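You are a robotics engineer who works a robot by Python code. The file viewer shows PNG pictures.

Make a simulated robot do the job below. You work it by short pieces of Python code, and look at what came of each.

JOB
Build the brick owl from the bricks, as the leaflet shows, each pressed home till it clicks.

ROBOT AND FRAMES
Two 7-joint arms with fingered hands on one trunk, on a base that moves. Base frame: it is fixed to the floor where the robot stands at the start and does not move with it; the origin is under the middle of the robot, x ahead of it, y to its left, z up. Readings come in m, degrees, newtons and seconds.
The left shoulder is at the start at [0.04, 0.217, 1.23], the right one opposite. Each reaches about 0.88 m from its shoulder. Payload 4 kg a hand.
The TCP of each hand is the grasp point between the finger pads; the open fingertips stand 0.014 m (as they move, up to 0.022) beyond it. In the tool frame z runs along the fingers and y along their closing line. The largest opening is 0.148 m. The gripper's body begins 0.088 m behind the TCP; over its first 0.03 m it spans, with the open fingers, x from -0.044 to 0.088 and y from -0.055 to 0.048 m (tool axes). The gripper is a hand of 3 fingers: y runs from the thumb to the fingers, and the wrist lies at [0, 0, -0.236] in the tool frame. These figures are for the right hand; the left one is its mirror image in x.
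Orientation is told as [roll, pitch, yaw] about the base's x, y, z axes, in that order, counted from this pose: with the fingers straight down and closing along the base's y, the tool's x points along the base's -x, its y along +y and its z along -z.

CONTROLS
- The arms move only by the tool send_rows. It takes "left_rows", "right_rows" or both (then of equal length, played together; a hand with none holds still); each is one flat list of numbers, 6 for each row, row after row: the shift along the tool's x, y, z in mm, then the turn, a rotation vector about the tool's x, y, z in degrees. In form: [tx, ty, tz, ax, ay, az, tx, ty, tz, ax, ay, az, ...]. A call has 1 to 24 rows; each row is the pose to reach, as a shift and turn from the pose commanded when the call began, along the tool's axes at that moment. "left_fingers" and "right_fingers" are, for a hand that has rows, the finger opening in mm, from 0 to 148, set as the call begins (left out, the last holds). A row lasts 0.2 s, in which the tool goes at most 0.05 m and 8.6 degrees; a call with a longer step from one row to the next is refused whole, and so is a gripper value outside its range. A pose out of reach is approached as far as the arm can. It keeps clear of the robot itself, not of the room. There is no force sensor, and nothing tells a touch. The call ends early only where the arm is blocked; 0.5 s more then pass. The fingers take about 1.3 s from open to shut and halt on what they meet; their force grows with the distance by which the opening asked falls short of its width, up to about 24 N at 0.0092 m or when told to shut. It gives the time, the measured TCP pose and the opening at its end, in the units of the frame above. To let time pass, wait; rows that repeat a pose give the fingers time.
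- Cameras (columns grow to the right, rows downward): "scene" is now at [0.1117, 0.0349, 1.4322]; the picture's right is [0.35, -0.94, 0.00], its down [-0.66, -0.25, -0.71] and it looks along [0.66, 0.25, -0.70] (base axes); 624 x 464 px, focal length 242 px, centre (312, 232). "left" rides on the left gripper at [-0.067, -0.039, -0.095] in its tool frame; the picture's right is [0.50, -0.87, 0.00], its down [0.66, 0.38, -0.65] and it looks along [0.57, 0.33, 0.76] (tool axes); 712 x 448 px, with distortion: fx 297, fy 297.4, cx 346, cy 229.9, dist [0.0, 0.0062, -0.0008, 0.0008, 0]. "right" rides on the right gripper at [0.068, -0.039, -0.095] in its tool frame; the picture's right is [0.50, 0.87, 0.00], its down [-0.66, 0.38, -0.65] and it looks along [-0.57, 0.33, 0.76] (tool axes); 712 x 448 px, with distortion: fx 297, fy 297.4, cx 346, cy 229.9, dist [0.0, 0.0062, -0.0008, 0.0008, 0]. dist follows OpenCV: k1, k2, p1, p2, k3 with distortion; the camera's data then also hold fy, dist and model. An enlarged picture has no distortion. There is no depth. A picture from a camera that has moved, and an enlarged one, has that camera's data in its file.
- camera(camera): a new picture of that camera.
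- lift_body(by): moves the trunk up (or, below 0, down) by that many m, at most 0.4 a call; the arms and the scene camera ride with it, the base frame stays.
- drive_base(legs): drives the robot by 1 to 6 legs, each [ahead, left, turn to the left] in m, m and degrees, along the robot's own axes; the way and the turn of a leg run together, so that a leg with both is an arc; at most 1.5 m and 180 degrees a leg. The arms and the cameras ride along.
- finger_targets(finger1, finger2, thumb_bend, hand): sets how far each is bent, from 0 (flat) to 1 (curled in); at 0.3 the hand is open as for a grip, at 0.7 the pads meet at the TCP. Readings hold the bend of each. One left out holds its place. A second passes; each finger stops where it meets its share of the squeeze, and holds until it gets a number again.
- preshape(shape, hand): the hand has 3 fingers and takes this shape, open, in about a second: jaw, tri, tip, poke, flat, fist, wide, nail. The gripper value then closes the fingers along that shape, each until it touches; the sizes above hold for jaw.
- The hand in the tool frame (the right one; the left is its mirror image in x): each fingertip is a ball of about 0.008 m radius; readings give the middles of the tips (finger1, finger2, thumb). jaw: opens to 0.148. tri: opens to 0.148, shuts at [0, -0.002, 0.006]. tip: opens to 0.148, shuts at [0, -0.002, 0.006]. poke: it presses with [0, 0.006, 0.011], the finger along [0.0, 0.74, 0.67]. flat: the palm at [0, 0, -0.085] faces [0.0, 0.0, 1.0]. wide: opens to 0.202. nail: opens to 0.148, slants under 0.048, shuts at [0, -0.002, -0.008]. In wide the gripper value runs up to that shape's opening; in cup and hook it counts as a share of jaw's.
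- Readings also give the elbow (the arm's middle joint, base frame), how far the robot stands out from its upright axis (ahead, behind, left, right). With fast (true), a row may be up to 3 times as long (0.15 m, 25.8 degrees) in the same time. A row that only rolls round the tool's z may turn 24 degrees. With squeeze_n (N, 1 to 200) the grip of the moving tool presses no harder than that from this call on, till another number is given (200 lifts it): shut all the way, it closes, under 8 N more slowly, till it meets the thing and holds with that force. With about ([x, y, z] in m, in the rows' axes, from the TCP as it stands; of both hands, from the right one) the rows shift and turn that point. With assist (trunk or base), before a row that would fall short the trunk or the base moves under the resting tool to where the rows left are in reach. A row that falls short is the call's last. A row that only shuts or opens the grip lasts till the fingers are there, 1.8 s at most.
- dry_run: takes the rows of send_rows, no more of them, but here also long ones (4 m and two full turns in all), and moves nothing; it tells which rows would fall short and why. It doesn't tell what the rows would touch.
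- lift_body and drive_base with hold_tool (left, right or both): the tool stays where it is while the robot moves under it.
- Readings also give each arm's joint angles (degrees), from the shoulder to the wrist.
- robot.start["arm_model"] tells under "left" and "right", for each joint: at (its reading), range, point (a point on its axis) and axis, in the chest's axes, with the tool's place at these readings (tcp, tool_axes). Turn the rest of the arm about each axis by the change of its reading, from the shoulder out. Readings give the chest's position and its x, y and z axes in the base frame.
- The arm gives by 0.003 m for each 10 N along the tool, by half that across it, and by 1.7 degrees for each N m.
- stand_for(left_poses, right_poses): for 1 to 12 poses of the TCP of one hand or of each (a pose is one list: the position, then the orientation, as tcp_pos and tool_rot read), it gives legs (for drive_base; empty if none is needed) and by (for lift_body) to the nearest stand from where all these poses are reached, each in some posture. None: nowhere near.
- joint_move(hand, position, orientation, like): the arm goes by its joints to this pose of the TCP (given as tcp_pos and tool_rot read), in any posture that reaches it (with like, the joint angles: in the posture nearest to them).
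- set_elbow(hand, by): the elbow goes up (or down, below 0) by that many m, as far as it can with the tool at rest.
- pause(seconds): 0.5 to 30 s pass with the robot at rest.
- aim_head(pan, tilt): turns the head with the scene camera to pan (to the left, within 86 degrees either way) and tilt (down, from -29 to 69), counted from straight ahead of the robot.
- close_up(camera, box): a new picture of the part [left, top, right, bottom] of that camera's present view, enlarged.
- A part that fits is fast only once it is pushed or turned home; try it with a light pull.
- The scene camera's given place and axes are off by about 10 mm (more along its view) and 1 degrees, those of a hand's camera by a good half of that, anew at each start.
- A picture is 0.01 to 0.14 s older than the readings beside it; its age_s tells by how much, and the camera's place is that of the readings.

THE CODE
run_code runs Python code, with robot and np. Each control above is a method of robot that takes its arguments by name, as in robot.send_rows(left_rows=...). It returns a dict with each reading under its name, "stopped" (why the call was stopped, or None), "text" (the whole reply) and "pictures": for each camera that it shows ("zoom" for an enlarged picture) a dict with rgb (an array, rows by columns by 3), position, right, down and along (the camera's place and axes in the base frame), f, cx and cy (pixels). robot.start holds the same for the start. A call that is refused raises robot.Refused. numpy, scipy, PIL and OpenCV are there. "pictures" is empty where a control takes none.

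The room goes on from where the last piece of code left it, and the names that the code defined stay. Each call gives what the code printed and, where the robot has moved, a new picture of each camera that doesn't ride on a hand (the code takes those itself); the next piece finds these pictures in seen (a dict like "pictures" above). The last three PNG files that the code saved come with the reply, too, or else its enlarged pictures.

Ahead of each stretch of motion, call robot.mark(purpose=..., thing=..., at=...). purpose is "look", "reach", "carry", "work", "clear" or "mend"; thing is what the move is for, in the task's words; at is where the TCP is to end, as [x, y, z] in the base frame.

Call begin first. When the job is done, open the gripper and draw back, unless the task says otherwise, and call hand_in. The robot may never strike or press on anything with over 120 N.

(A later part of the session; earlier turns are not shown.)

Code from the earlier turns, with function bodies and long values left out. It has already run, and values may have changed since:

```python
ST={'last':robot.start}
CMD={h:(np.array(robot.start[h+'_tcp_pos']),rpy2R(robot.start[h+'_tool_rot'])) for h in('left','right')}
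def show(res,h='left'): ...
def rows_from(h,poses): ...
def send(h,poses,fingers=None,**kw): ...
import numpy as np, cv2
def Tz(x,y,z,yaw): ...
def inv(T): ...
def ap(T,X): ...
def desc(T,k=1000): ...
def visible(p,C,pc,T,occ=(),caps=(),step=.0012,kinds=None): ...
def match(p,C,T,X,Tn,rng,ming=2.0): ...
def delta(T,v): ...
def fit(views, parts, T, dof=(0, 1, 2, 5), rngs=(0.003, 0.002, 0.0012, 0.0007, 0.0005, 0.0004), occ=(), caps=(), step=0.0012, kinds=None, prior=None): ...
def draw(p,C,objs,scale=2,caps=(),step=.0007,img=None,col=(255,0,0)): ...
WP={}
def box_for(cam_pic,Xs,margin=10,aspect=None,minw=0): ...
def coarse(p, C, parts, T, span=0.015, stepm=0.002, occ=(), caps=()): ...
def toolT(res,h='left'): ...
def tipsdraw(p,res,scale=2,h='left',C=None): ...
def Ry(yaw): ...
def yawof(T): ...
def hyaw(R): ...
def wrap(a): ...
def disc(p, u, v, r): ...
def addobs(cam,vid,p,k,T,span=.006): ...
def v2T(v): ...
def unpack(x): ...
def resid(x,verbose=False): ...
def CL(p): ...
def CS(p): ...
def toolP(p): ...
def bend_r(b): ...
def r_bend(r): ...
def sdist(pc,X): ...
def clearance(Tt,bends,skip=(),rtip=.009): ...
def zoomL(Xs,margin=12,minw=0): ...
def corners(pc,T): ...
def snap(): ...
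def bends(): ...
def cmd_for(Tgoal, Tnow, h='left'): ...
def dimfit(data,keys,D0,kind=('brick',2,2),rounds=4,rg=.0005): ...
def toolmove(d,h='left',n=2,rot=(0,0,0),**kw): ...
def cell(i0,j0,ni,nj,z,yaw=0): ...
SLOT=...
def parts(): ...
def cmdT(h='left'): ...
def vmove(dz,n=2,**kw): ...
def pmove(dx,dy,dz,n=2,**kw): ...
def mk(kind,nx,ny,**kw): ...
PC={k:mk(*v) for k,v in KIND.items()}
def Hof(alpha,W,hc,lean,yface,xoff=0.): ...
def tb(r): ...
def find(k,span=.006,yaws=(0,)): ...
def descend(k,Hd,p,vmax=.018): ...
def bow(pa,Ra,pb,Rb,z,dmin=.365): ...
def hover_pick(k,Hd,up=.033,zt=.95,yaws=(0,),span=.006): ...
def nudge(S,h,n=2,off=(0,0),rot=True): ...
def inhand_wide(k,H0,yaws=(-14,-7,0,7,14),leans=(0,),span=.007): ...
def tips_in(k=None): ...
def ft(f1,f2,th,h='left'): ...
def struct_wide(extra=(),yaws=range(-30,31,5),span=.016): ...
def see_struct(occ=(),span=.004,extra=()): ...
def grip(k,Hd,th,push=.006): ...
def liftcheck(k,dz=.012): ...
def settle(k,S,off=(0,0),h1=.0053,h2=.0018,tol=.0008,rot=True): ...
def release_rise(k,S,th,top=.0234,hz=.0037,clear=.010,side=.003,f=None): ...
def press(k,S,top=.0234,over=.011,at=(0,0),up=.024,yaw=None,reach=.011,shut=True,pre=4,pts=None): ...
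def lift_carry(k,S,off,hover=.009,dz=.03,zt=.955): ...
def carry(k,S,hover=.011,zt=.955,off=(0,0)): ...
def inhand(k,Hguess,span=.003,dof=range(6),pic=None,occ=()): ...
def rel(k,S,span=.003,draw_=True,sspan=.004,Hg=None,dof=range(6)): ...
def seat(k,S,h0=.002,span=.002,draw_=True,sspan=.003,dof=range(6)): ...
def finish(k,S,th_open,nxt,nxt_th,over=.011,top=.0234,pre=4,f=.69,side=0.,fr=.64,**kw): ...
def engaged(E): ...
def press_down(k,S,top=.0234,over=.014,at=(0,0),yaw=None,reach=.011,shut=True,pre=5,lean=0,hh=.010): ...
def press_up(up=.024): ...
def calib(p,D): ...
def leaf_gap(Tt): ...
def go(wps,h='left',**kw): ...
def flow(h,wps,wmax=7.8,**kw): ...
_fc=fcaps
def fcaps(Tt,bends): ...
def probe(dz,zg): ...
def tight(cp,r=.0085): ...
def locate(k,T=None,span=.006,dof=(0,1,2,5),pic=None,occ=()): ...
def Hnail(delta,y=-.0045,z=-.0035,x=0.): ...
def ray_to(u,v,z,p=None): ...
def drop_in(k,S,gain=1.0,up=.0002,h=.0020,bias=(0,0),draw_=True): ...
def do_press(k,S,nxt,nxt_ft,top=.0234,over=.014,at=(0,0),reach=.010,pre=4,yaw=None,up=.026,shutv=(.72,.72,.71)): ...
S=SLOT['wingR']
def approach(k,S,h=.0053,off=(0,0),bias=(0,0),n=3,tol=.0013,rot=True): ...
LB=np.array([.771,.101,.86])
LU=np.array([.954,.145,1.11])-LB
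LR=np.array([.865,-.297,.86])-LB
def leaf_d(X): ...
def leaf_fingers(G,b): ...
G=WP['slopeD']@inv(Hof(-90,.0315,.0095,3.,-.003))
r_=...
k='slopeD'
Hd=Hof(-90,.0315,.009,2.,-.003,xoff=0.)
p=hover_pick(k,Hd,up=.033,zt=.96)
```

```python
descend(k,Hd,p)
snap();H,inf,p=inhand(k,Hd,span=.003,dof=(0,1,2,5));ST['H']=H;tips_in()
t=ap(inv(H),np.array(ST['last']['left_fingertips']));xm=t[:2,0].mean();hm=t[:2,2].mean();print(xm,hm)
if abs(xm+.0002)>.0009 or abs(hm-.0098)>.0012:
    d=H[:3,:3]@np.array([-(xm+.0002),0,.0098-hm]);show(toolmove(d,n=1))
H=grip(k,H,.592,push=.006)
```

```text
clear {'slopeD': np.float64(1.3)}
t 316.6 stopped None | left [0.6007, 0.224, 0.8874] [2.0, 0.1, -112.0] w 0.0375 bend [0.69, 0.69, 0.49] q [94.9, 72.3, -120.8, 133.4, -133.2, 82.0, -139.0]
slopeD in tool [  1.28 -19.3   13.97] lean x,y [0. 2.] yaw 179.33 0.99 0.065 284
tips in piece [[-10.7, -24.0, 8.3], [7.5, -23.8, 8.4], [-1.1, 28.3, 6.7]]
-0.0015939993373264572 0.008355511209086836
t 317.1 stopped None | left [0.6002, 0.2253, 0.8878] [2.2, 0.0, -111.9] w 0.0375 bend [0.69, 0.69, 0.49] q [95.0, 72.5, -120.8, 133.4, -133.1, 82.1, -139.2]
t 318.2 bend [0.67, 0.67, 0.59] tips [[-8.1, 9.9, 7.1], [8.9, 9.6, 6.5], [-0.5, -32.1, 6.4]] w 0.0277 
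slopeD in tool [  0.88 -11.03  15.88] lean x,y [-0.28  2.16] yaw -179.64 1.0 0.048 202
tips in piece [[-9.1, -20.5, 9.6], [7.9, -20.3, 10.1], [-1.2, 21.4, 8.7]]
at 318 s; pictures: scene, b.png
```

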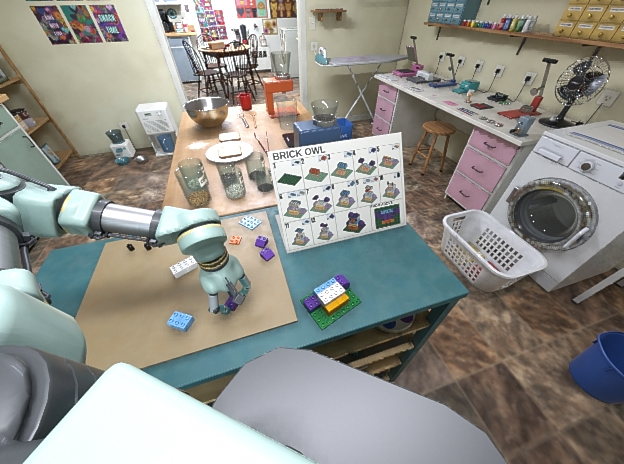

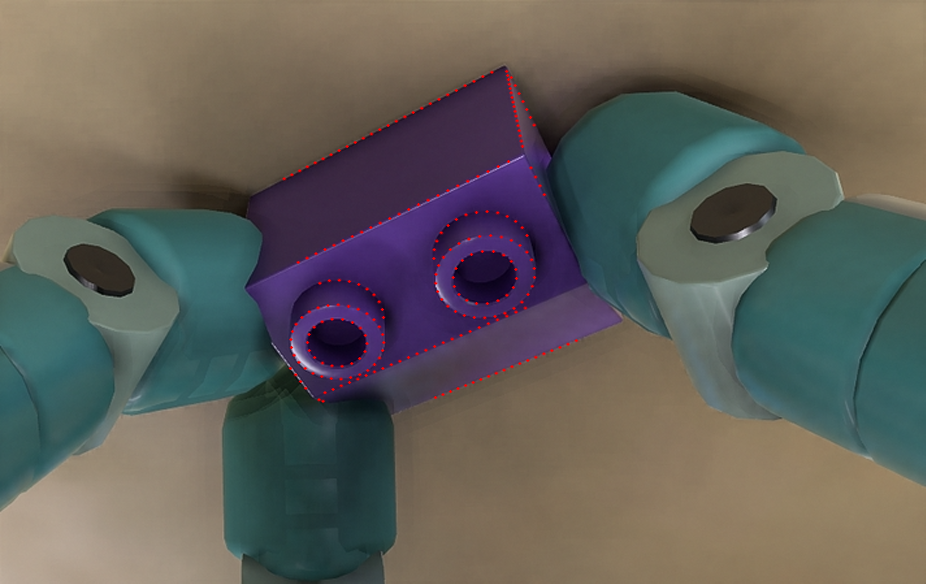

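```python
S=SLOT['wingL']
E=lift_carry(k,S,off=(-.005,0),hover=.009,dz=.03,zt=.955)
```

```text
cmd z 915.9 t 319.2 stopped None | left [0.5998, 0.2256, 0.9178] [2.2, 0.0, -111.9] w 0.0272 bend [0.68, 0.67, 0.59] q [99.4, 74.2, -119.0, 135.4, -130.1, 87.0, -142.4]
[[-0.0086, 0.0099, 0.0062], [0.0089, 0.0096, 0.0065], [-0.0005, -0.0321, 0.0064]]
slopeD in tool [  0.72 -11.25  15.73] lean x,y [0.23 2.05] yaw -179.53 0.99 0.047 200
tips in piece [[-9.5, -20.7, 10.2], [8.0, -20.6, 10.0], [-1.1, 21.2, 8.6]]
t 322.5 stopped None | left [0.5908, 0.0348, 0.9145] [2.2, 0.0, -56.1] w 0.0272 bend [0.68, 0.67, 0.59] q [86.9, 39.1, -102.7, 125.9, -131.8, 97.4, -65.6]
elbow [0.6431, 0.3013, 1.2085]
slopeD in tool [  0.42 -11.25  15.39] lean x,y [0.48 1.98] yaw -179.48 0.96 0.055 179
  plate xyz [599.54 -22.29 869.82] rpy [ -0.22   0.07 -55.53] 0.84 | piece vs slot xyz [4.16 1.55 8.09] rpy [-0.24  0.65 -0.04] | cmd-tool [-1.4  2.5  0.4]
tips in piece [[-9.3, -20.7, 9.8], [8.2, -20.6, 9.7], [-0.8, 21.2, 8.3]]
at 322 s; pictures: scene, a.png, b.png
```

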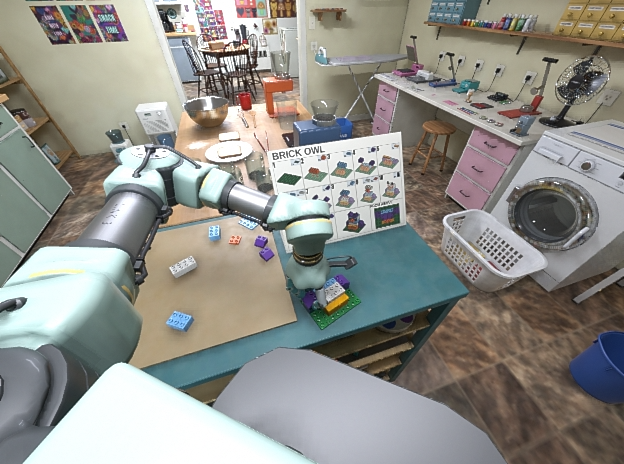

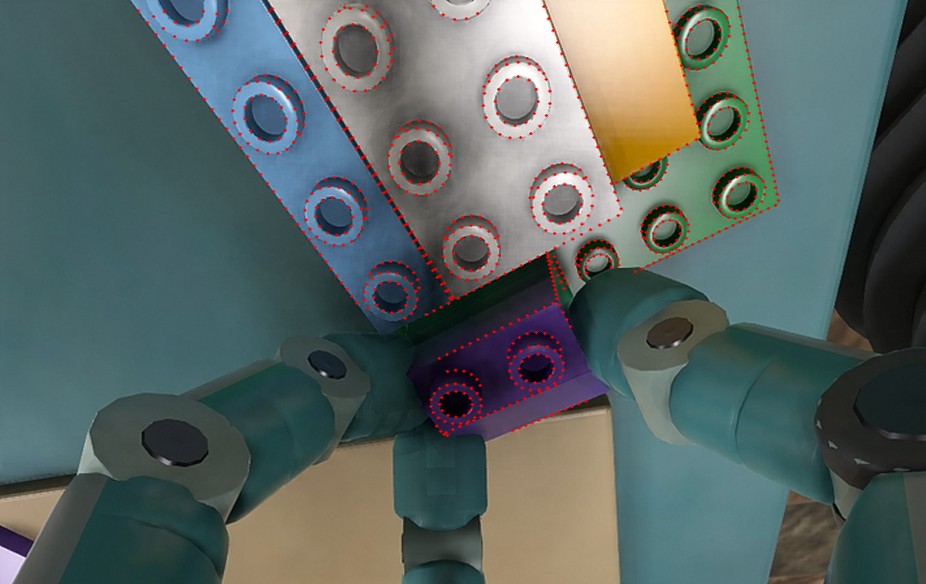

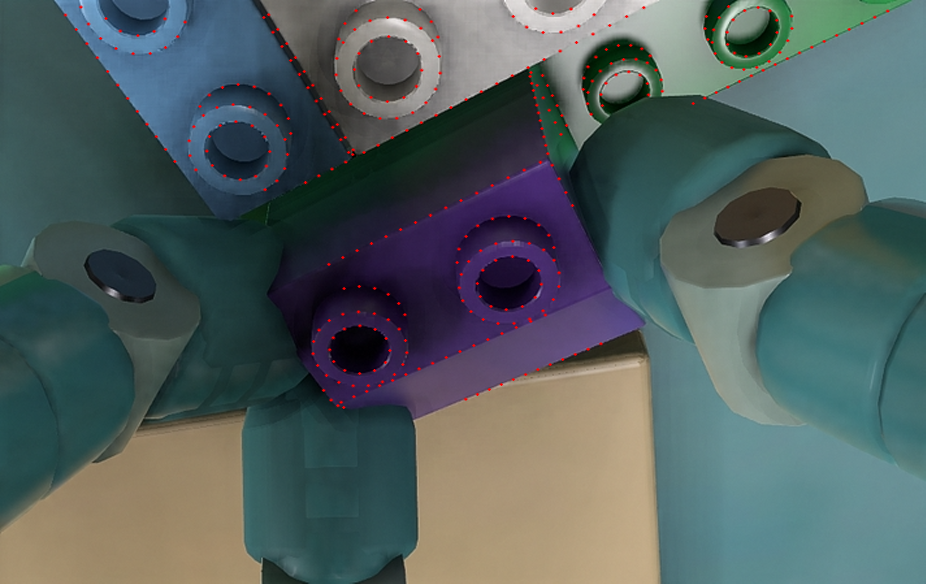

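```python
E=approach(k,S,h=.0056,off=(-.0003,.0003),n=3,tol=.0011)
```

```text
t 323.5 stopped None | left [0.5946, 0.0355, 0.9111] [2.0, 0.8, -56.2] w 0.0272 bend [0.68, 0.67, 0.59] q [86.9, 38.7, -102.9, 124.3, -131.0, 97.4, -66.8]
slopeD in tool [  0.44 -11.23  15.4 ] lean x,y [0.44 1.98] yaw -179.57 0.96 0.051 169
  plate xyz [598.63 -20.96 869.53] rpy [ -0.22   0.12 -55.63] 0.83 | piece vs slot xyz [ 1.93 -1.31  5.82] rpy [-0.17 -0.19 -0.11] | cmd-tool [-0.5 -0.7  0.4]
slopeD in tool [  0.47 -11.24  15.43] lean x,y [0.42 2.  ] yaw -179.52 0.96 0.049 169
  plate xyz [598.63 -20.96 869.53] rpy [ -0.22   0.12 -55.62] 0.84 | piece vs slot xyz [ 1.96 -1.3   5.8 ] rpy [-0.15 -0.21 -0.07] | cmd-tool [-0.5 -0.7  0.4]
tips in piece [[-9.3, -20.7, 9.9], [8.2, -20.6, 9.7], [-0.9, 21.2, 8.3]]
at 323 s; pictures: scene, a.png, b.png
```

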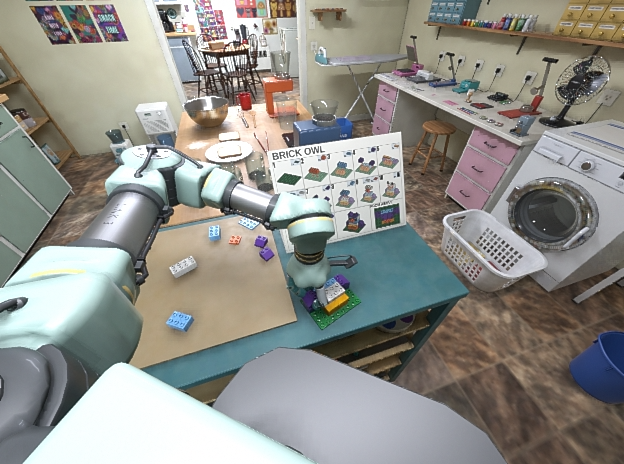

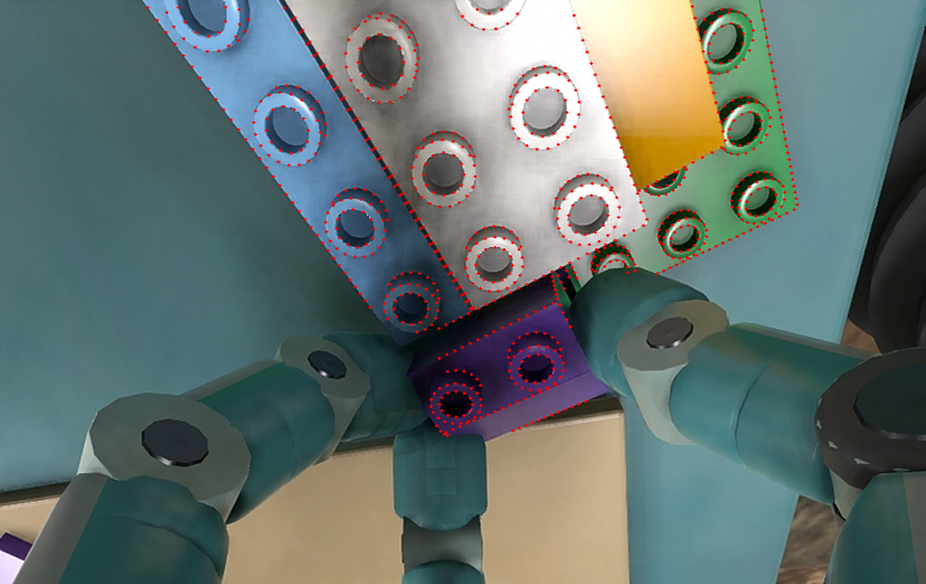

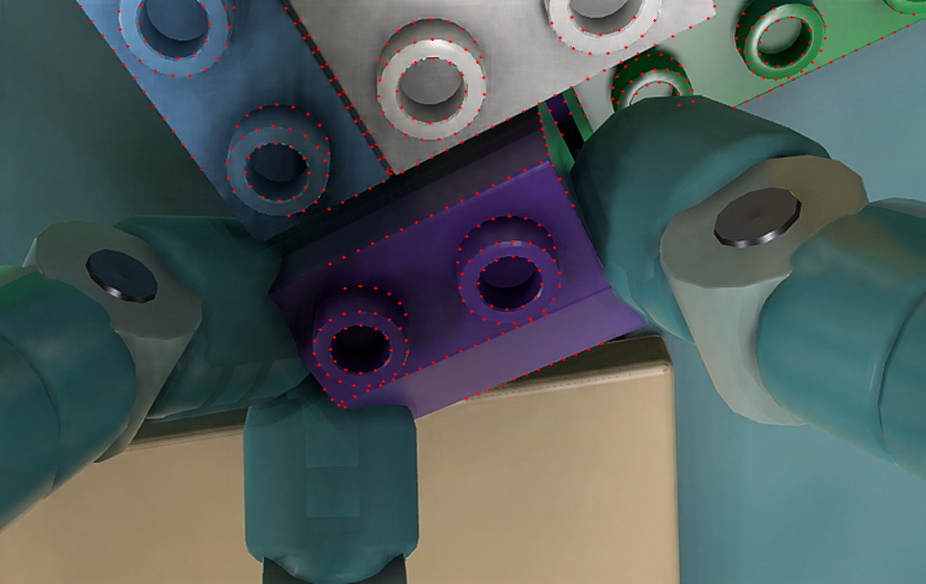

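```python
E=approach(k,S,h=.0055,off=(0,.0002),n=2,tol=.0011,rot=False)
```

```text
t 324.2 stopped None | left [0.5941, 0.0326, 0.9103] [2.0, 0.9, -56.1] w 0.0271 bend [0.68, 0.67, 0.59] q [86.9, 38.2, -102.8, 123.9, -130.9, 97.4, -66.8]
slopeD in tool [  0.49 -11.25  15.44] lean x,y [0.44 2.05] yaw -179.47 0.96 0.056 164
  plate xyz [598.59 -22.54 869.41] rpy [ -0.28   0.1  -55.61] 0.84 | piece vs slot xyz [-0.3  -0.51  5.86] rpy [-0.16 -0.22  0.01] | cmd-tool [-0.9  1.   0.2]
t 325.1 stopped None | left [0.5939, 0.0315, 0.9079] [2.0, 0.7, -56.1] w 0.0271 bend [0.68, 0.67, 0.59] q [86.6, 38.2, -103.0, 123.8, -131.2, 97.2, -66.7]
slopeD in tool [  0.45 -11.26  15.34] lean x,y [0.67 1.92] yaw -179.35 0.98 0.057 163
  plate xyz [597.74 -23.13 869.15] rpy [ -0.27   0.08 -55.71] 0.84 | piece vs slot xyz [0.1  0.01 3.85] rpy [-0.28  0.05  0.16] | cmd-tool [-0.1  1.4 -1.3]
engaged True
tips in piece [[-9.4, -20.7, 9.7], [8.1, -20.6, 9.6], [-0.8, 21.1, 8.2]]
at 325 s; pictures: scene, a.png, b.png
```

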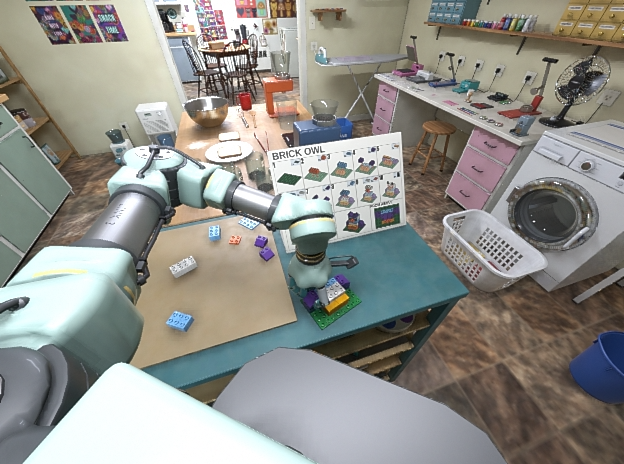

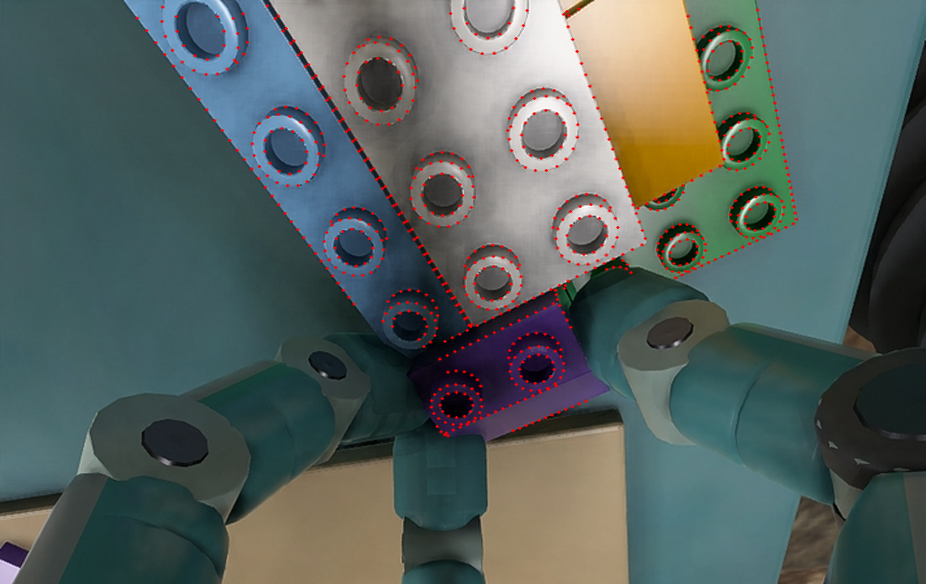

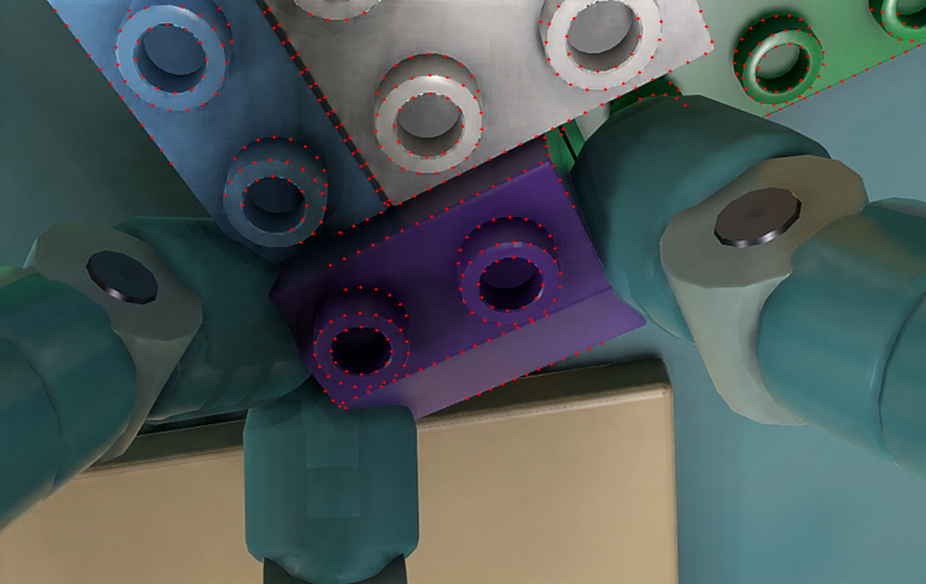

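```python
def start_push(dz=.0045,back=.0032):
    p0,Rc=CMD['left'];res=send('left',[(p0-[0,0,z],Rc) for z in(dz*.55,dz,dz+.0003,dz-back)]);show(res);return res
start_push()
release_rise(k,S,.52,top=.0234,side=0.,f=.66,clear=.008)
E=seat(k,S,.003,span=.002)
```

```text
t 326.4 stopped None | left [0.5958, 0.0311, 0.9067] [2.0, 0.6, -56.1] w 0.0276 bend [0.68, 0.69, 0.56] q [86.4, 38.3, -103.0, 123.9, -131.4, 97.0, -66.5]
t 327.7 bend [0.66, 0.66, 0.52] tips [[-12.9, 8.0, 6.1], [12.7, 7.6, 6.2], [0.4, -42.3, 5.9]] w 0.0366 
t 329.0 stopped None | left [0.5938, 0.0329, 0.936] [2.0, 0.7, -56.1] w 0.0358 bend [0.66, 0.66, 0.52] q [89.8, 38.5, -101.5, 125.2, -128.1, 99.3, -67.4]
  plate xyz [593.82 -26.51 870.53] rpy [ -0.26   0.04 -54.91] 0.84 | slopeD vs slot xyz [-0.01  0.26  2.92] rpy [ 0.96 -0.49  0.11] 0.81 238 | tcp vs slot [ -0.7 -15.8  46.5] | cmd-tool [ 0.2  1.9 -1.5]
at 329 s; pictures: scene, a.png, b.png
```

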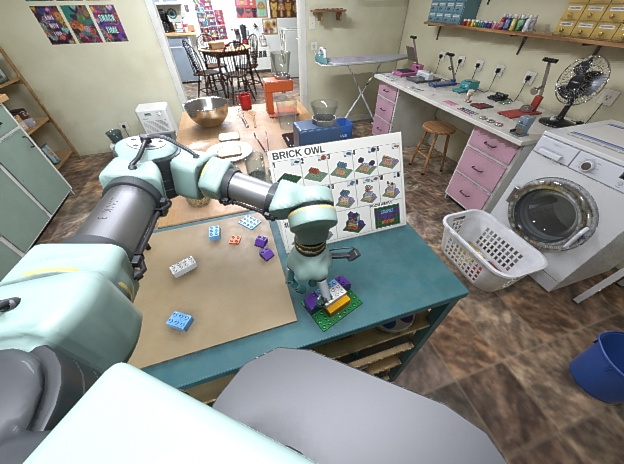

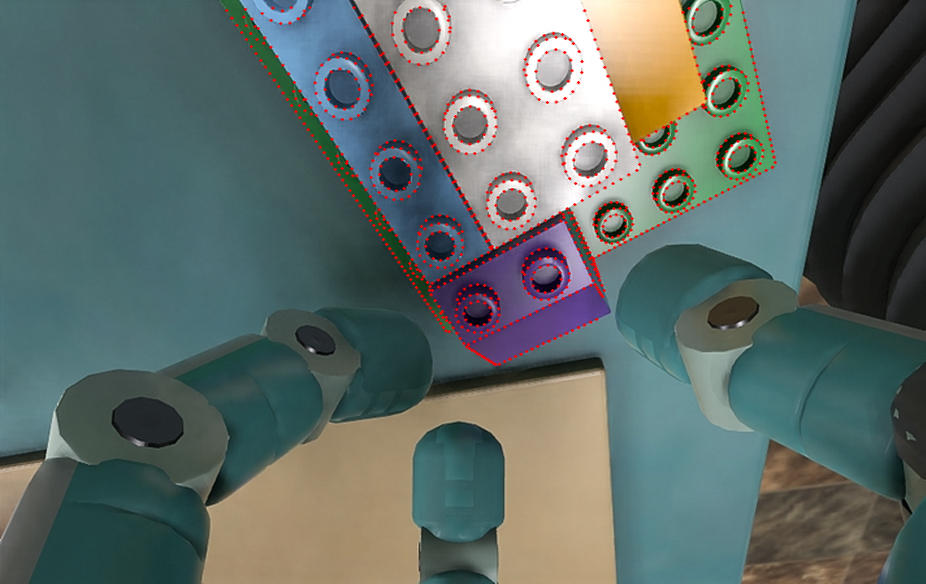

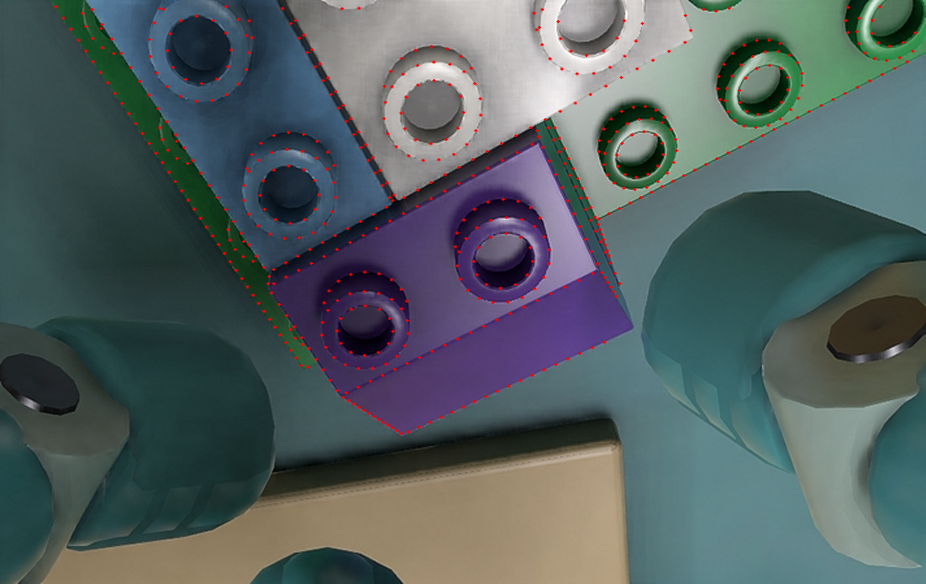

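```python
E=do_press(k,S,'b23A',(.69,.69,.405),over=.014,at=(.0005,0),yaw=yawof(ST['TP'])+30,pre=5)
```

```text
t 330.0 bend [0.71, 0.71, 0.69] tips [[-7.1, 3.3, 4.9], [6.8, 2.9, 4.5], [0.1, -9.7, 6.6]] w 0.0 
t 332.8 stopped None | left [0.5799, 0.0193, 0.9219] [-0.7, -0.6, -25.2] w 0.0 bend [0.7, 0.7, 0.7] q [82.6, 38.5, -95.6, 125.6, -132.7, 101.5, -36.9]
[[-0.0067, 0.006, 0.0048], [0.0072, 0.0075, 0.0052], [0.0001, -0.0035, 0.0035]]
t 334.5 stopped None | left [0.5807, 0.0251, 0.9489] [0.0, -0.1, -25.0] w 0.0 bend [0.71, 0.71, 0.7] q [86.2, 38.7, -94.4, 127.0, -129.5, 104.4, -37.3]
t 335.6 bend [0.69, 0.69, 0.45] tips [[-8.0, 4.8, 5.8], [8.1, 5.4, 6.3], [0.0, -59.0, 6.8]] w 0.049 
  plate xyz [594.4  -25.56 868.95] rpy [ -0.33   0.04 -55.04] 0.86 | slopeD vs slot xyz [-0.06 -0.13  0.09] rpy [-0.23  0.17  0.03] 0.8 193 | tcp vs slot [-0.   1.1 59.4] | cmd-tool [ 0.5  1.1 -0. ]
SEATED slopeD
at 336 s; pictures: scene, a.png, b.png
```

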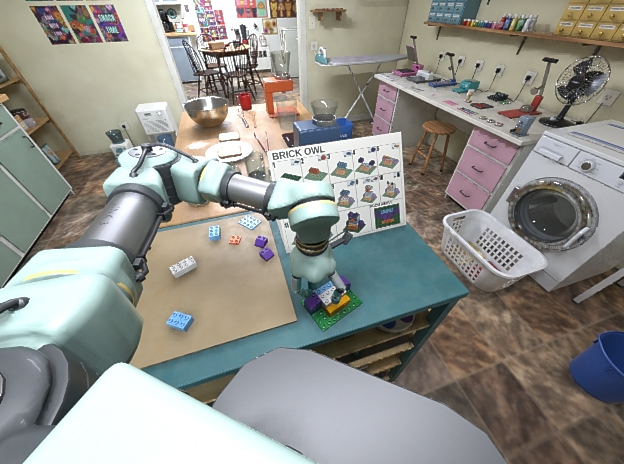

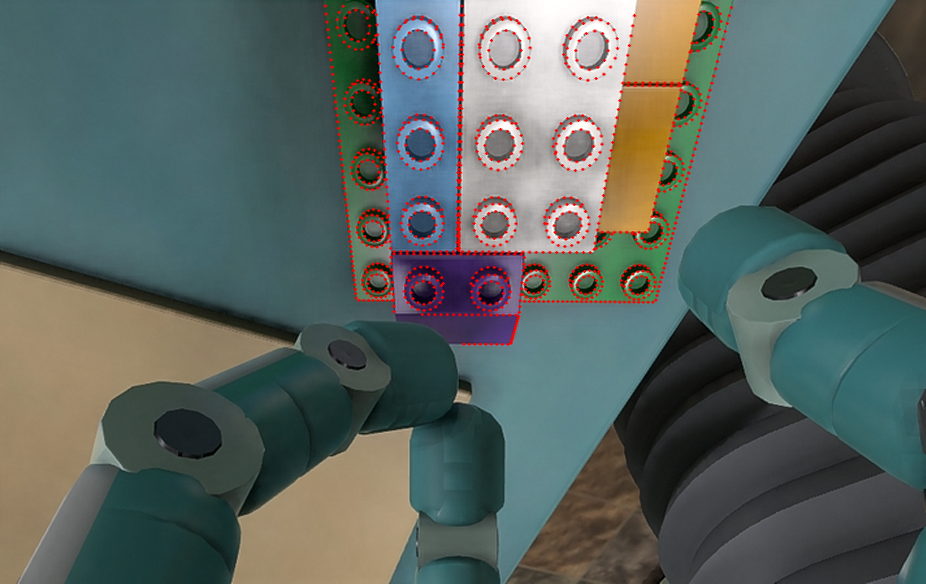

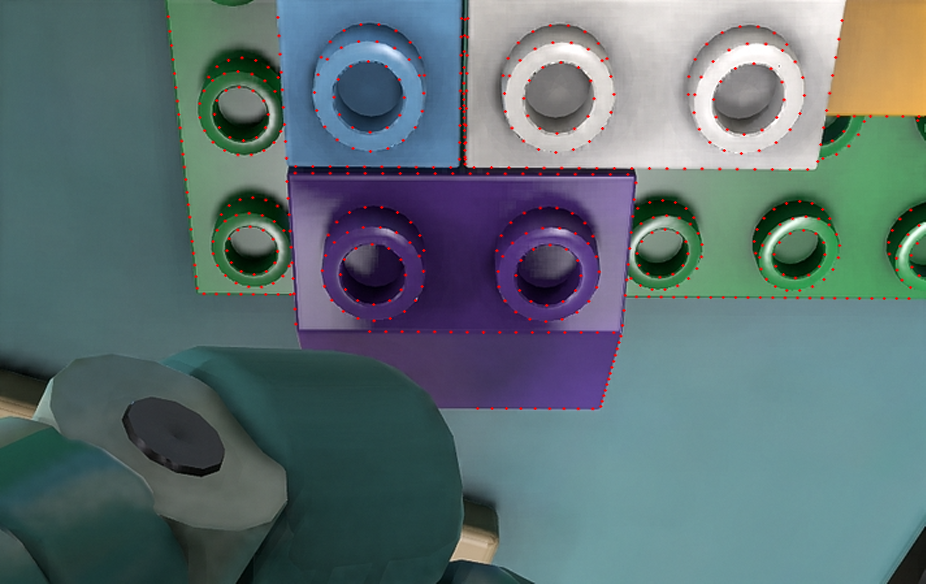

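```python
k='b23A';print(PC[k].nx,PC[k].ny)
if yawof(WP[k])<0: WP[k]=WP[k]@Tz(0,0,0,180)
Hd=Hof(0,.0475,.0118,3.,-.003,xoff=0.)
p=hover_pick(k,Hd,up=.033,zt=.96)
descend(k,Hd,p);H=grip(k,Hd,.513)
```

```text
3 2
hand yaw -17.4 {'b23A': np.float64(-3.5)}
t 339.3 stopped None | left [0.5502, 0.3636, 0.9236] [3.1, -0.2, -17.1] w 0.0537 bend [0.69, 0.69, 0.42] q [86.1, 101.1, -103.8, 138.3, -134.2, 95.4, -75.0]
elbow [0.3859, 0.5718, 1.227]
b23A xyz [543.71 339.37 872.25] rpy [ 0.    0.   72.49] 0.94 0.042 489 moved [0.9 0.6 0.9] cmd-tool [-0.7 -0.3 -0.6]
clear {'b23A': np.float64(1.2)}
t 340.6 stopped None | left [0.5529, 0.365, 0.8899] [3.1, -0.1, -17.2] w 0.0537 bend [0.69, 0.69, 0.42] q [83.1, 99.0, -108.7, 135.9, -136.3, 87.7, -70.6]
t 341.7 bend [0.67, 0.67, 0.5] tips [[-8.5, 10.7, 7.4], [8.1, 9.7, 7.4], [-0.1, -47.0, 7.1]] w 0.0433 
b23A in tool [  1.06 -19.39  16.93] lean x,y [-0.26  4.66] yaw 90.03 0.96 0.034 391
tips in piece [[29.2, -9.5, 12.0], [28.2, 7.1, 11.8], [-28.3, -1.1, 7.6]]
at 342 s; pictures: scene, a.png, b.png
```

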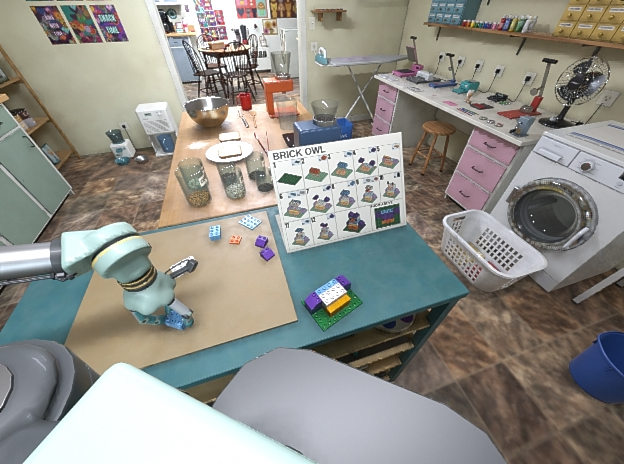

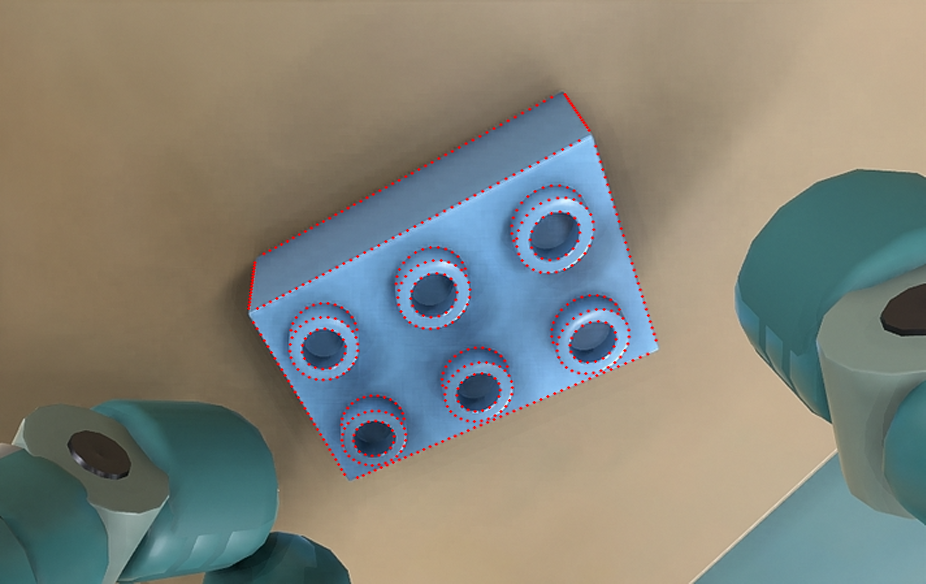

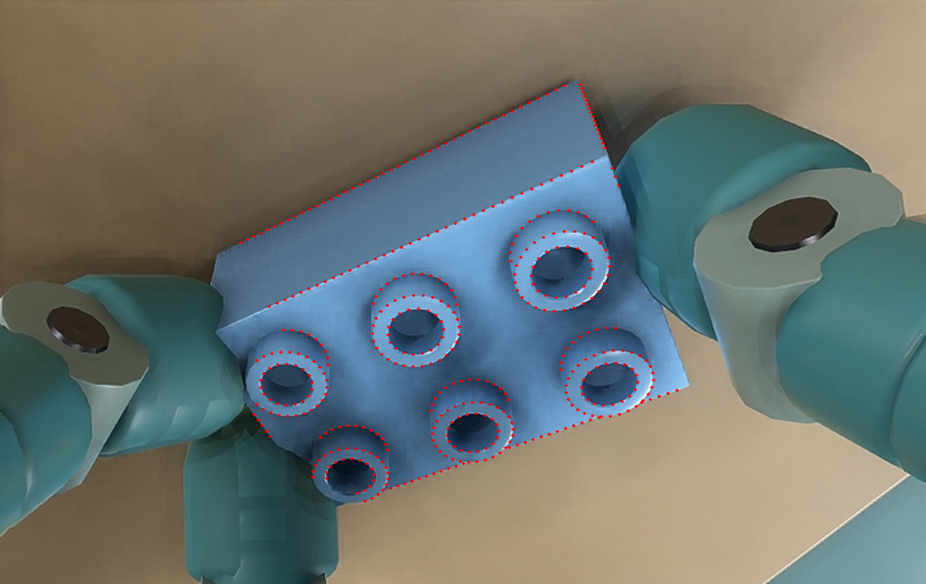

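```python
S=SLOT['bR']
E=lift_carry(k,S,off=(0,0),hover=.009,dz=.03,zt=.97)
E=approach(k,S,h=.0055,n=2,tol=.0013)
```

```text
cmd z 919.6 t 342.6 stopped None | left [0.5509, 0.3638, 0.9211] [3.0, -0.2, -17.1] w 0.0433 bend [0.67, 0.67, 0.5] q [84.2, 101.0, -102.8, 138.1, -134.0, 94.3, -74.6]
[[-0.0081, 0.0095, 0.0068], [0.0081, 0.0097, 0.0074], [-0.0001, -0.047, 0.0071]]
b23A in tool [  0.96 -19.56  17.09] lean x,y [0.23 4.82] yaw 90.09 0.97 0.033 391
tips in piece [[28.1, -9.2, 12.7], [28.4, 7.0, 12.1], [-28.2, -1.0, 7.6]]
t 346.4 stopped None | left [0.6268, -0.0229, 0.9364] [4.8, 0.0, -54.9] w 0.043 bend [0.67, 0.67, 0.5] q [87.6, 29.6, -98.3, 113.1, -131.3, 103.7, -71.1]
elbow [0.6542, 0.2391, 1.2142]
b23A in tool [  0.78 -19.38  17.11] lean x,y [0.4  4.61] yaw 89.99 0.96 0.035 391
  plate xyz [594.62 -23.45 869.36] rpy [ -0.14  -0.04 -55.2 ] 0.79 | piece vs slot xyz [-0.58 -1.37  8.63] rpy [-0.33 -0.35  0.22] | cmd-tool [-0.8 -0.8  0. ]
tips in piece [[28.0, -9.0, 12.5], [28.2, 7.2, 12.1], [-28.3, -0.9, 7.7]]
t 347.3 stopped None | left [0.6266, -0.0218, 0.9327] [4.4, 0.5, -55.3] w 0.043 bend [0.67, 0.67, 0.5] q [87.3, 29.8, -98.5, 113.0, -131.1, 103.3, -71.6]
b23A in tool [  0.77 -19.4   17.12] lean x,y [0.39 4.64] yaw 90.03 0.96 0.04 391
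  plate xyz [594.25 -25.98 868.92] rpy [ -0.1    0.07 -55.06] 0.77 | piece vs slot xyz [0.52 1.08 5.47] rpy [ 0.04  0.02 -0.23] | cmd-tool [-0.3  0.6  0.5]
t 348.2 stopped None | left [0.626, -0.024, 0.9309] [4.5, 0.4, -55.3] w 0.043 bend [0.67, 0.67, 0.5] q [87.1, 29.6, -98.6, 112.8, -131.3, 103.2, -71.5]
b23A in tool [  0.86 -19.4   17.06] lean x,y [0.2  4.69] yaw 90.09 0.95 0.038 391
  plate xyz [594.62 -25.79 869.69] rpy [ -0.17  -0.02 -55.26] 0.81 | piece vs slot xyz [-0.04  0.02  3.63] rpy [ 0.19 -0.05  0.03] | cmd-tool [-0.6  0.4 -1.9]
engaged True
tips in piece [[27.9, -9.0, 12.6], [28.2, 7.2, 12.0], [-28.3, -0.9, 7.7]]
at 348 s; pictures: scene, a.png, b.png
```

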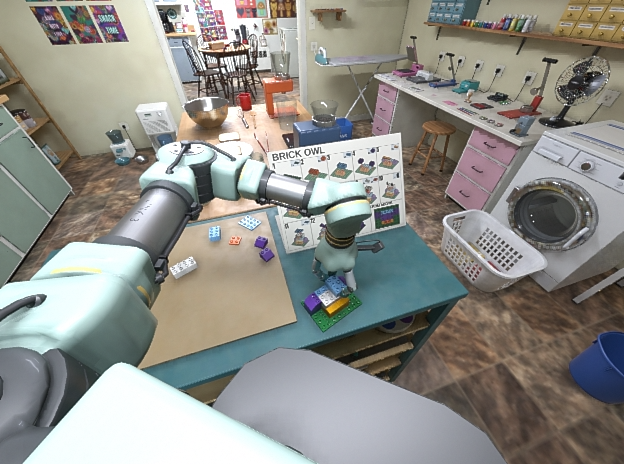

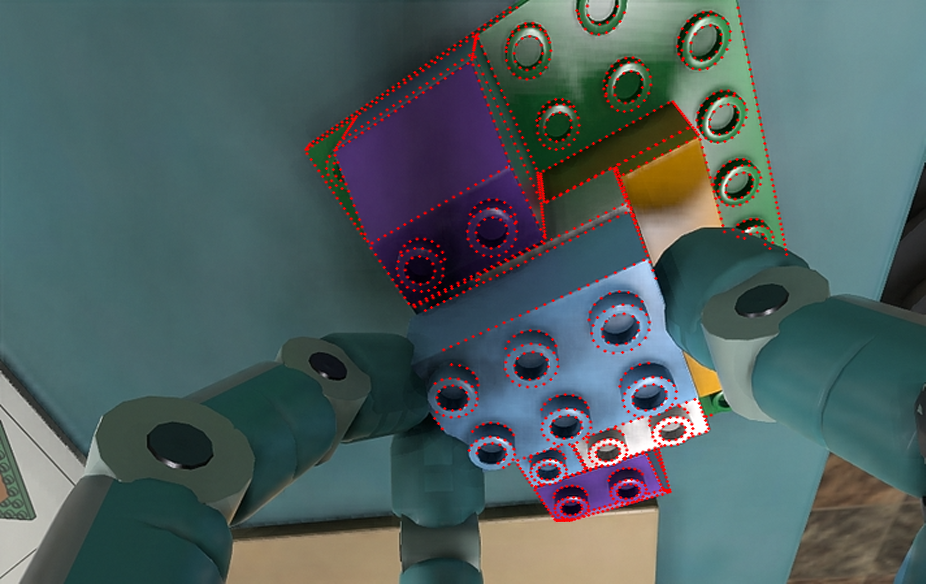

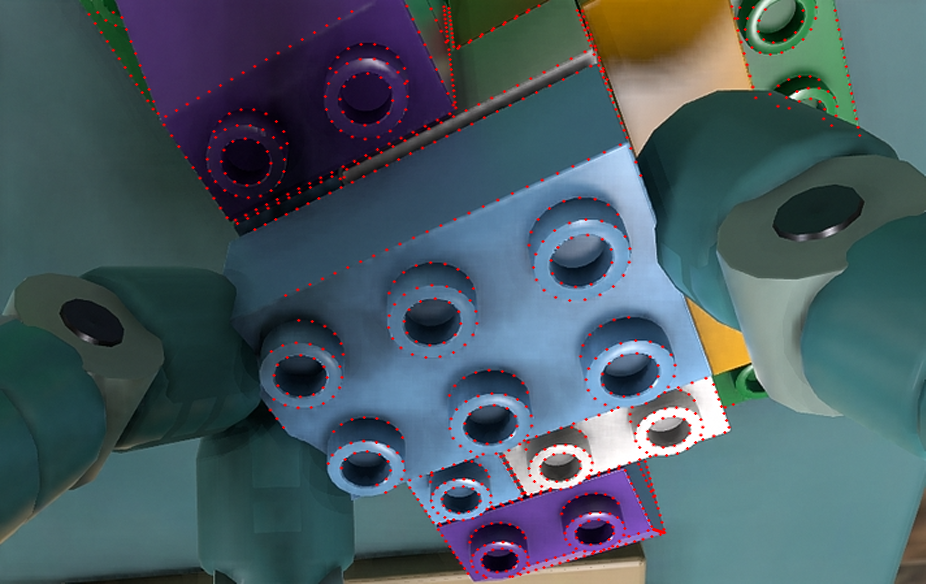

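```python
start_push(.005,.0048)
p0,Rc=CMD['left'];T0=ST['TP'].copy();T1=Tz(.611,-.030,.8693,-77.)
Gs=[]
for t in (.1,.3,.55,.8,.95,1.):
    Tm=Tz(*(T0[:3,3]+(T1[:3,3]-T0[:3,3])*t),yawof(T0)+(-77-yawof(T0))*t);G=Tm@inv(T0)@cmdT();Gs.append((G[:3,3],G[:3,:3]))
robot.mark(purpose='mend',thing='green base plate',at=[float(x) for x in Gs[-1][0]])
res=send('left',Gs);show(res);ST['TP']=T1
E=rel(k,S,span=.002,sspan=.004);tips_in()
```

```text
t 349.4 stopped None | left [0.6251, -0.0229, 0.9304] [4.3, 0.4, -55.3] w 0.043 bend [0.67, 0.67, 0.5] q [87.0, 29.6, -98.6, 112.5, -131.1, 102.9, -71.6]
t 351.4 stopped None | left [0.6417, -0.0393, 0.9303] [4.4, 0.8, -77.0] w 0.043 bend [0.67, 0.67, 0.5] q [89.7, 27.7, -102.0, 108.7, -127.7, 97.4, -92.7]
b23A in tool [  1.05 -19.5   17.02] lean x,y [-0.11  4.83] yaw 90.46 0.96 0.046 390
  plate xyz [612.67 -29.21 869.18] rpy [ -0.19   0.03 -76.64] 0.84 | piece vs slot xyz [-0.05  0.03  2.89] rpy [0.78 0.25 0.07] | cmd-tool [-2.4  0.  -0.7]
tips in piece [[28.0, -9.4, 12.7], [28.1, 7.5, 12.3], [-28.2, -0.9, 7.6]]
at 351 s; pictures: scene, a.png, b.png
```

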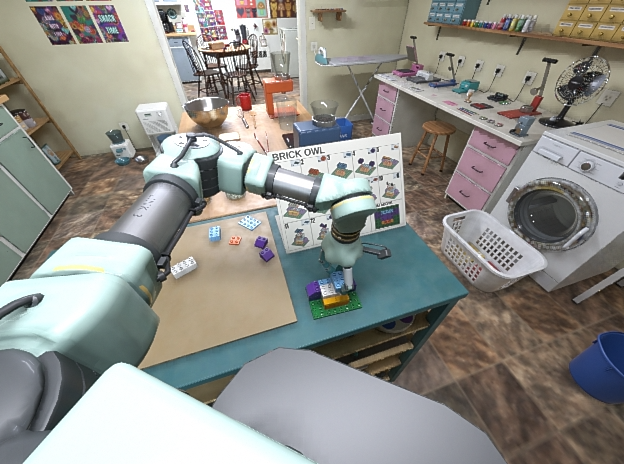

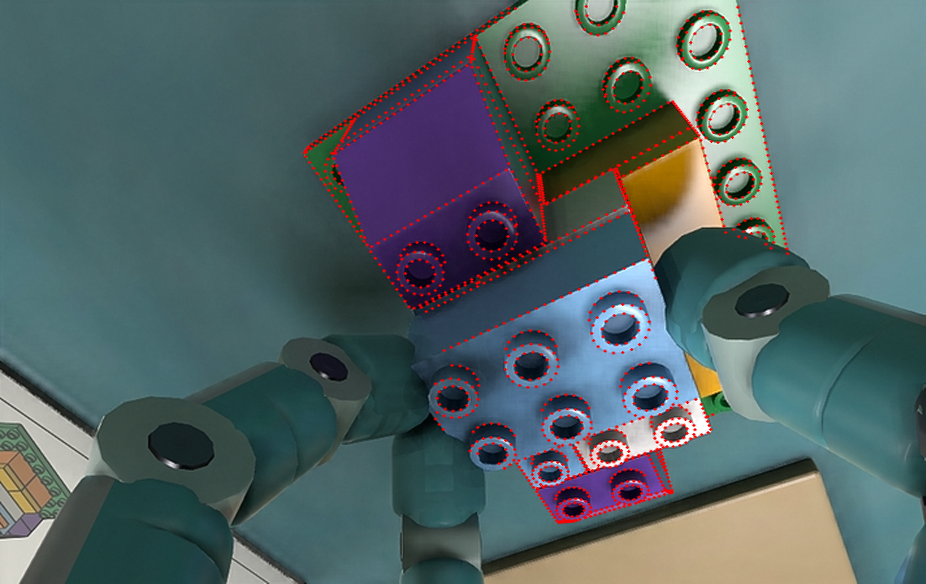

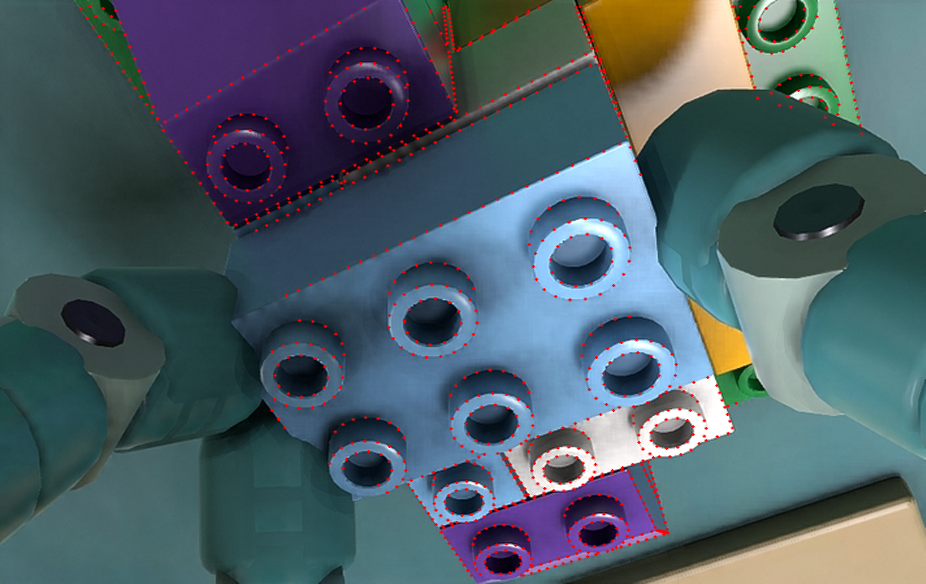

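```python
release_rise(k,S,.44,top=.0234,side=0.,f=.655,clear=.009)
E=seat(k,S,.003,span=.002,draw_=False)
Hd2=Hof(0,.0475,.0125,3.,-.003,xoff=0.)
for add in (0,180):
    G=WP['b23B']@Tz(0,0,0,add)@inv(Hd2);print(desc(G),hyaw(G[:3,:3]),clearance(G,[.69,.69,.41],skip=('b23B',)),leaf_gap(G))
    p0,Rc=CMD['left'];yw=hyaw(G[:3,:3])
    r_=robot.dry_run(left_rows=rows_from('left',[(np.r_[.70,.15,.97],Ry((yw-77)/2)),(G[:3,3]+[0,0,.05],G[:3,:3]),(G[:3,3],G[:3,:3])]));print(r_['text'][:400])
```

```text
t 352.6 bend [0.65, 0.65, 0.44] tips [[-13.5, 8.7, 5.6], [13.8, 8.7, 6.6], [0.3, -55.7, 6.2]] w 0.0523 
t 353.9 stopped None | left [0.6393, -0.04, 0.9546] [4.4, 0.7, -77.0] w 0.0519 bend [0.65, 0.65, 0.45] q [92.5, 28.0, -101.0, 109.8, -125.7, 99.2, -93.3]
  plate xyz [607.6  -30.39 868.89] rpy [ -0.18   0.12 -77.5 ] 0.82 | b23A vs slot xyz [0.01 0.04 2.88] rpy [ 0.71  0.01 -0.  ] 0.93 476 | tcp vs slot [21.3 -0.6 45.8] | cmd-tool [-0.3  0.3  1.8]
xyz [870.07 343.8  890.05] rpy [177.     0.   103.16] -76.84385830967942 {} 0.10539373130316765
every row is in reach
left fingertips at the last pose, as now bent (base frame): [[0.882, 0.333, 0.886], [0.875, 0.361, 0.886], [0.816, 0.332, 0.883]]
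xyz [818.6  331.77 890.05] rpy [177.     0.   -76.84] 103.15614169032058 {} 0.14644677230742753
left hand would fall short: row 2, 3 (row 2: joint 3, 7 at its end (1 is at the shoulder); short by 0.113 m and 140.0 degrees; another posture of the arm reaches the last pose; with assist the robot looks for a place from which the rows are in reach)
left fingertips at the last pose, as now bent (base frame): [[0.806, 0.344, 0.886], [0.813, 0.316, 0.886], [0.873, 0.345, 0.883]]
at 354 s; pictures: scene, 946_zoom.png, 947_zoom.png
```

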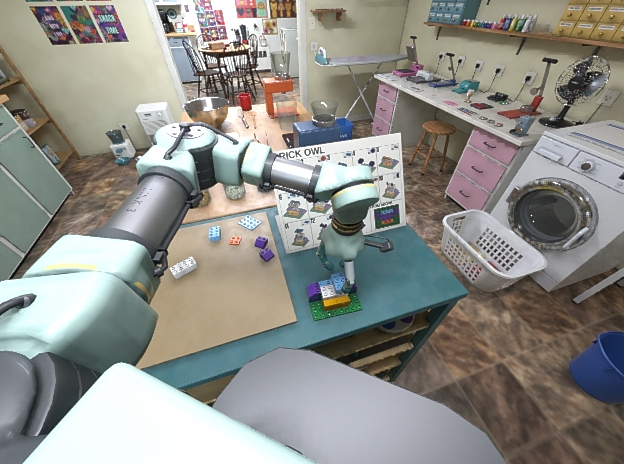

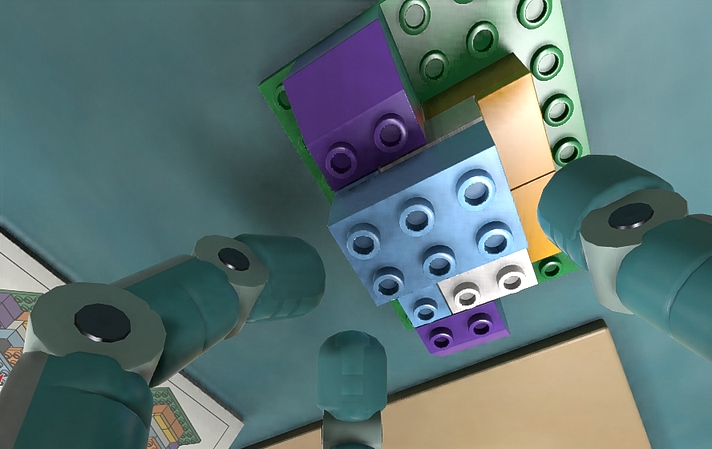

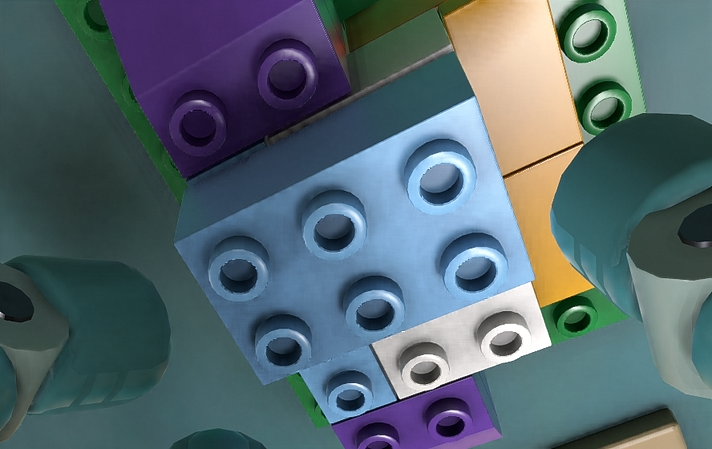

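```python
E=do_press(k,S,'b23B',(.69,.69,.405),over=.016,at=(0,-.002),yaw=yawof(ST['TP']),pre=4)
```

```text
t 355.2 bend [0.71, 0.71, 0.7] tips [[-5.9, 3.5, 5.1], [6.5, 2.6, 4.2], [0.2, -8.6, 6.8]] w 0.0 
t 357.8 stopped None | left [0.6182, -0.0452, 0.9391] [0.7, -0.6, -77.4] w 0.0 bend [0.71, 0.72, 0.69] q [89.2, 28.2, -99.6, 110.4, -124.3, 96.7, -92.3]
[[-0.0067, 0.0023, 0.0032], [0.0053, 0.0017, 0.0042], [-0.0001, -0.0085, 0.0054]]
t 359.3 stopped None | left [0.6173, -0.0442, 0.9682] [0.3, -0.1, -77.5] w 0.0 bend [0.71, 0.71, 0.7] q [92.6, 28.6, -98.6, 111.7, -121.4, 99.0, -93.0]
t 360.5 bend [0.69, 0.69, 0.43] tips [[-7.7, 3.6, 6.3], [8.5, 4.3, 4.3], [-0.6, -62.1, 6.2]] w 0.0516 
  plate xyz [607.31 -31.55 869.8 ] rpy [ -0.14   0.05 -77.49] 0.83 | b23A vs slot xyz [-0.02 -0.   -0.1 ] rpy [-0.11  0.21  0.03] 0.92 384 | tcp vs slot [-1.6  0.5 59.4] | cmd-tool [-0.2  0.9 -0. ]
SEATED b23A
at 361 s; pictures: scene, a.png, b.png
```

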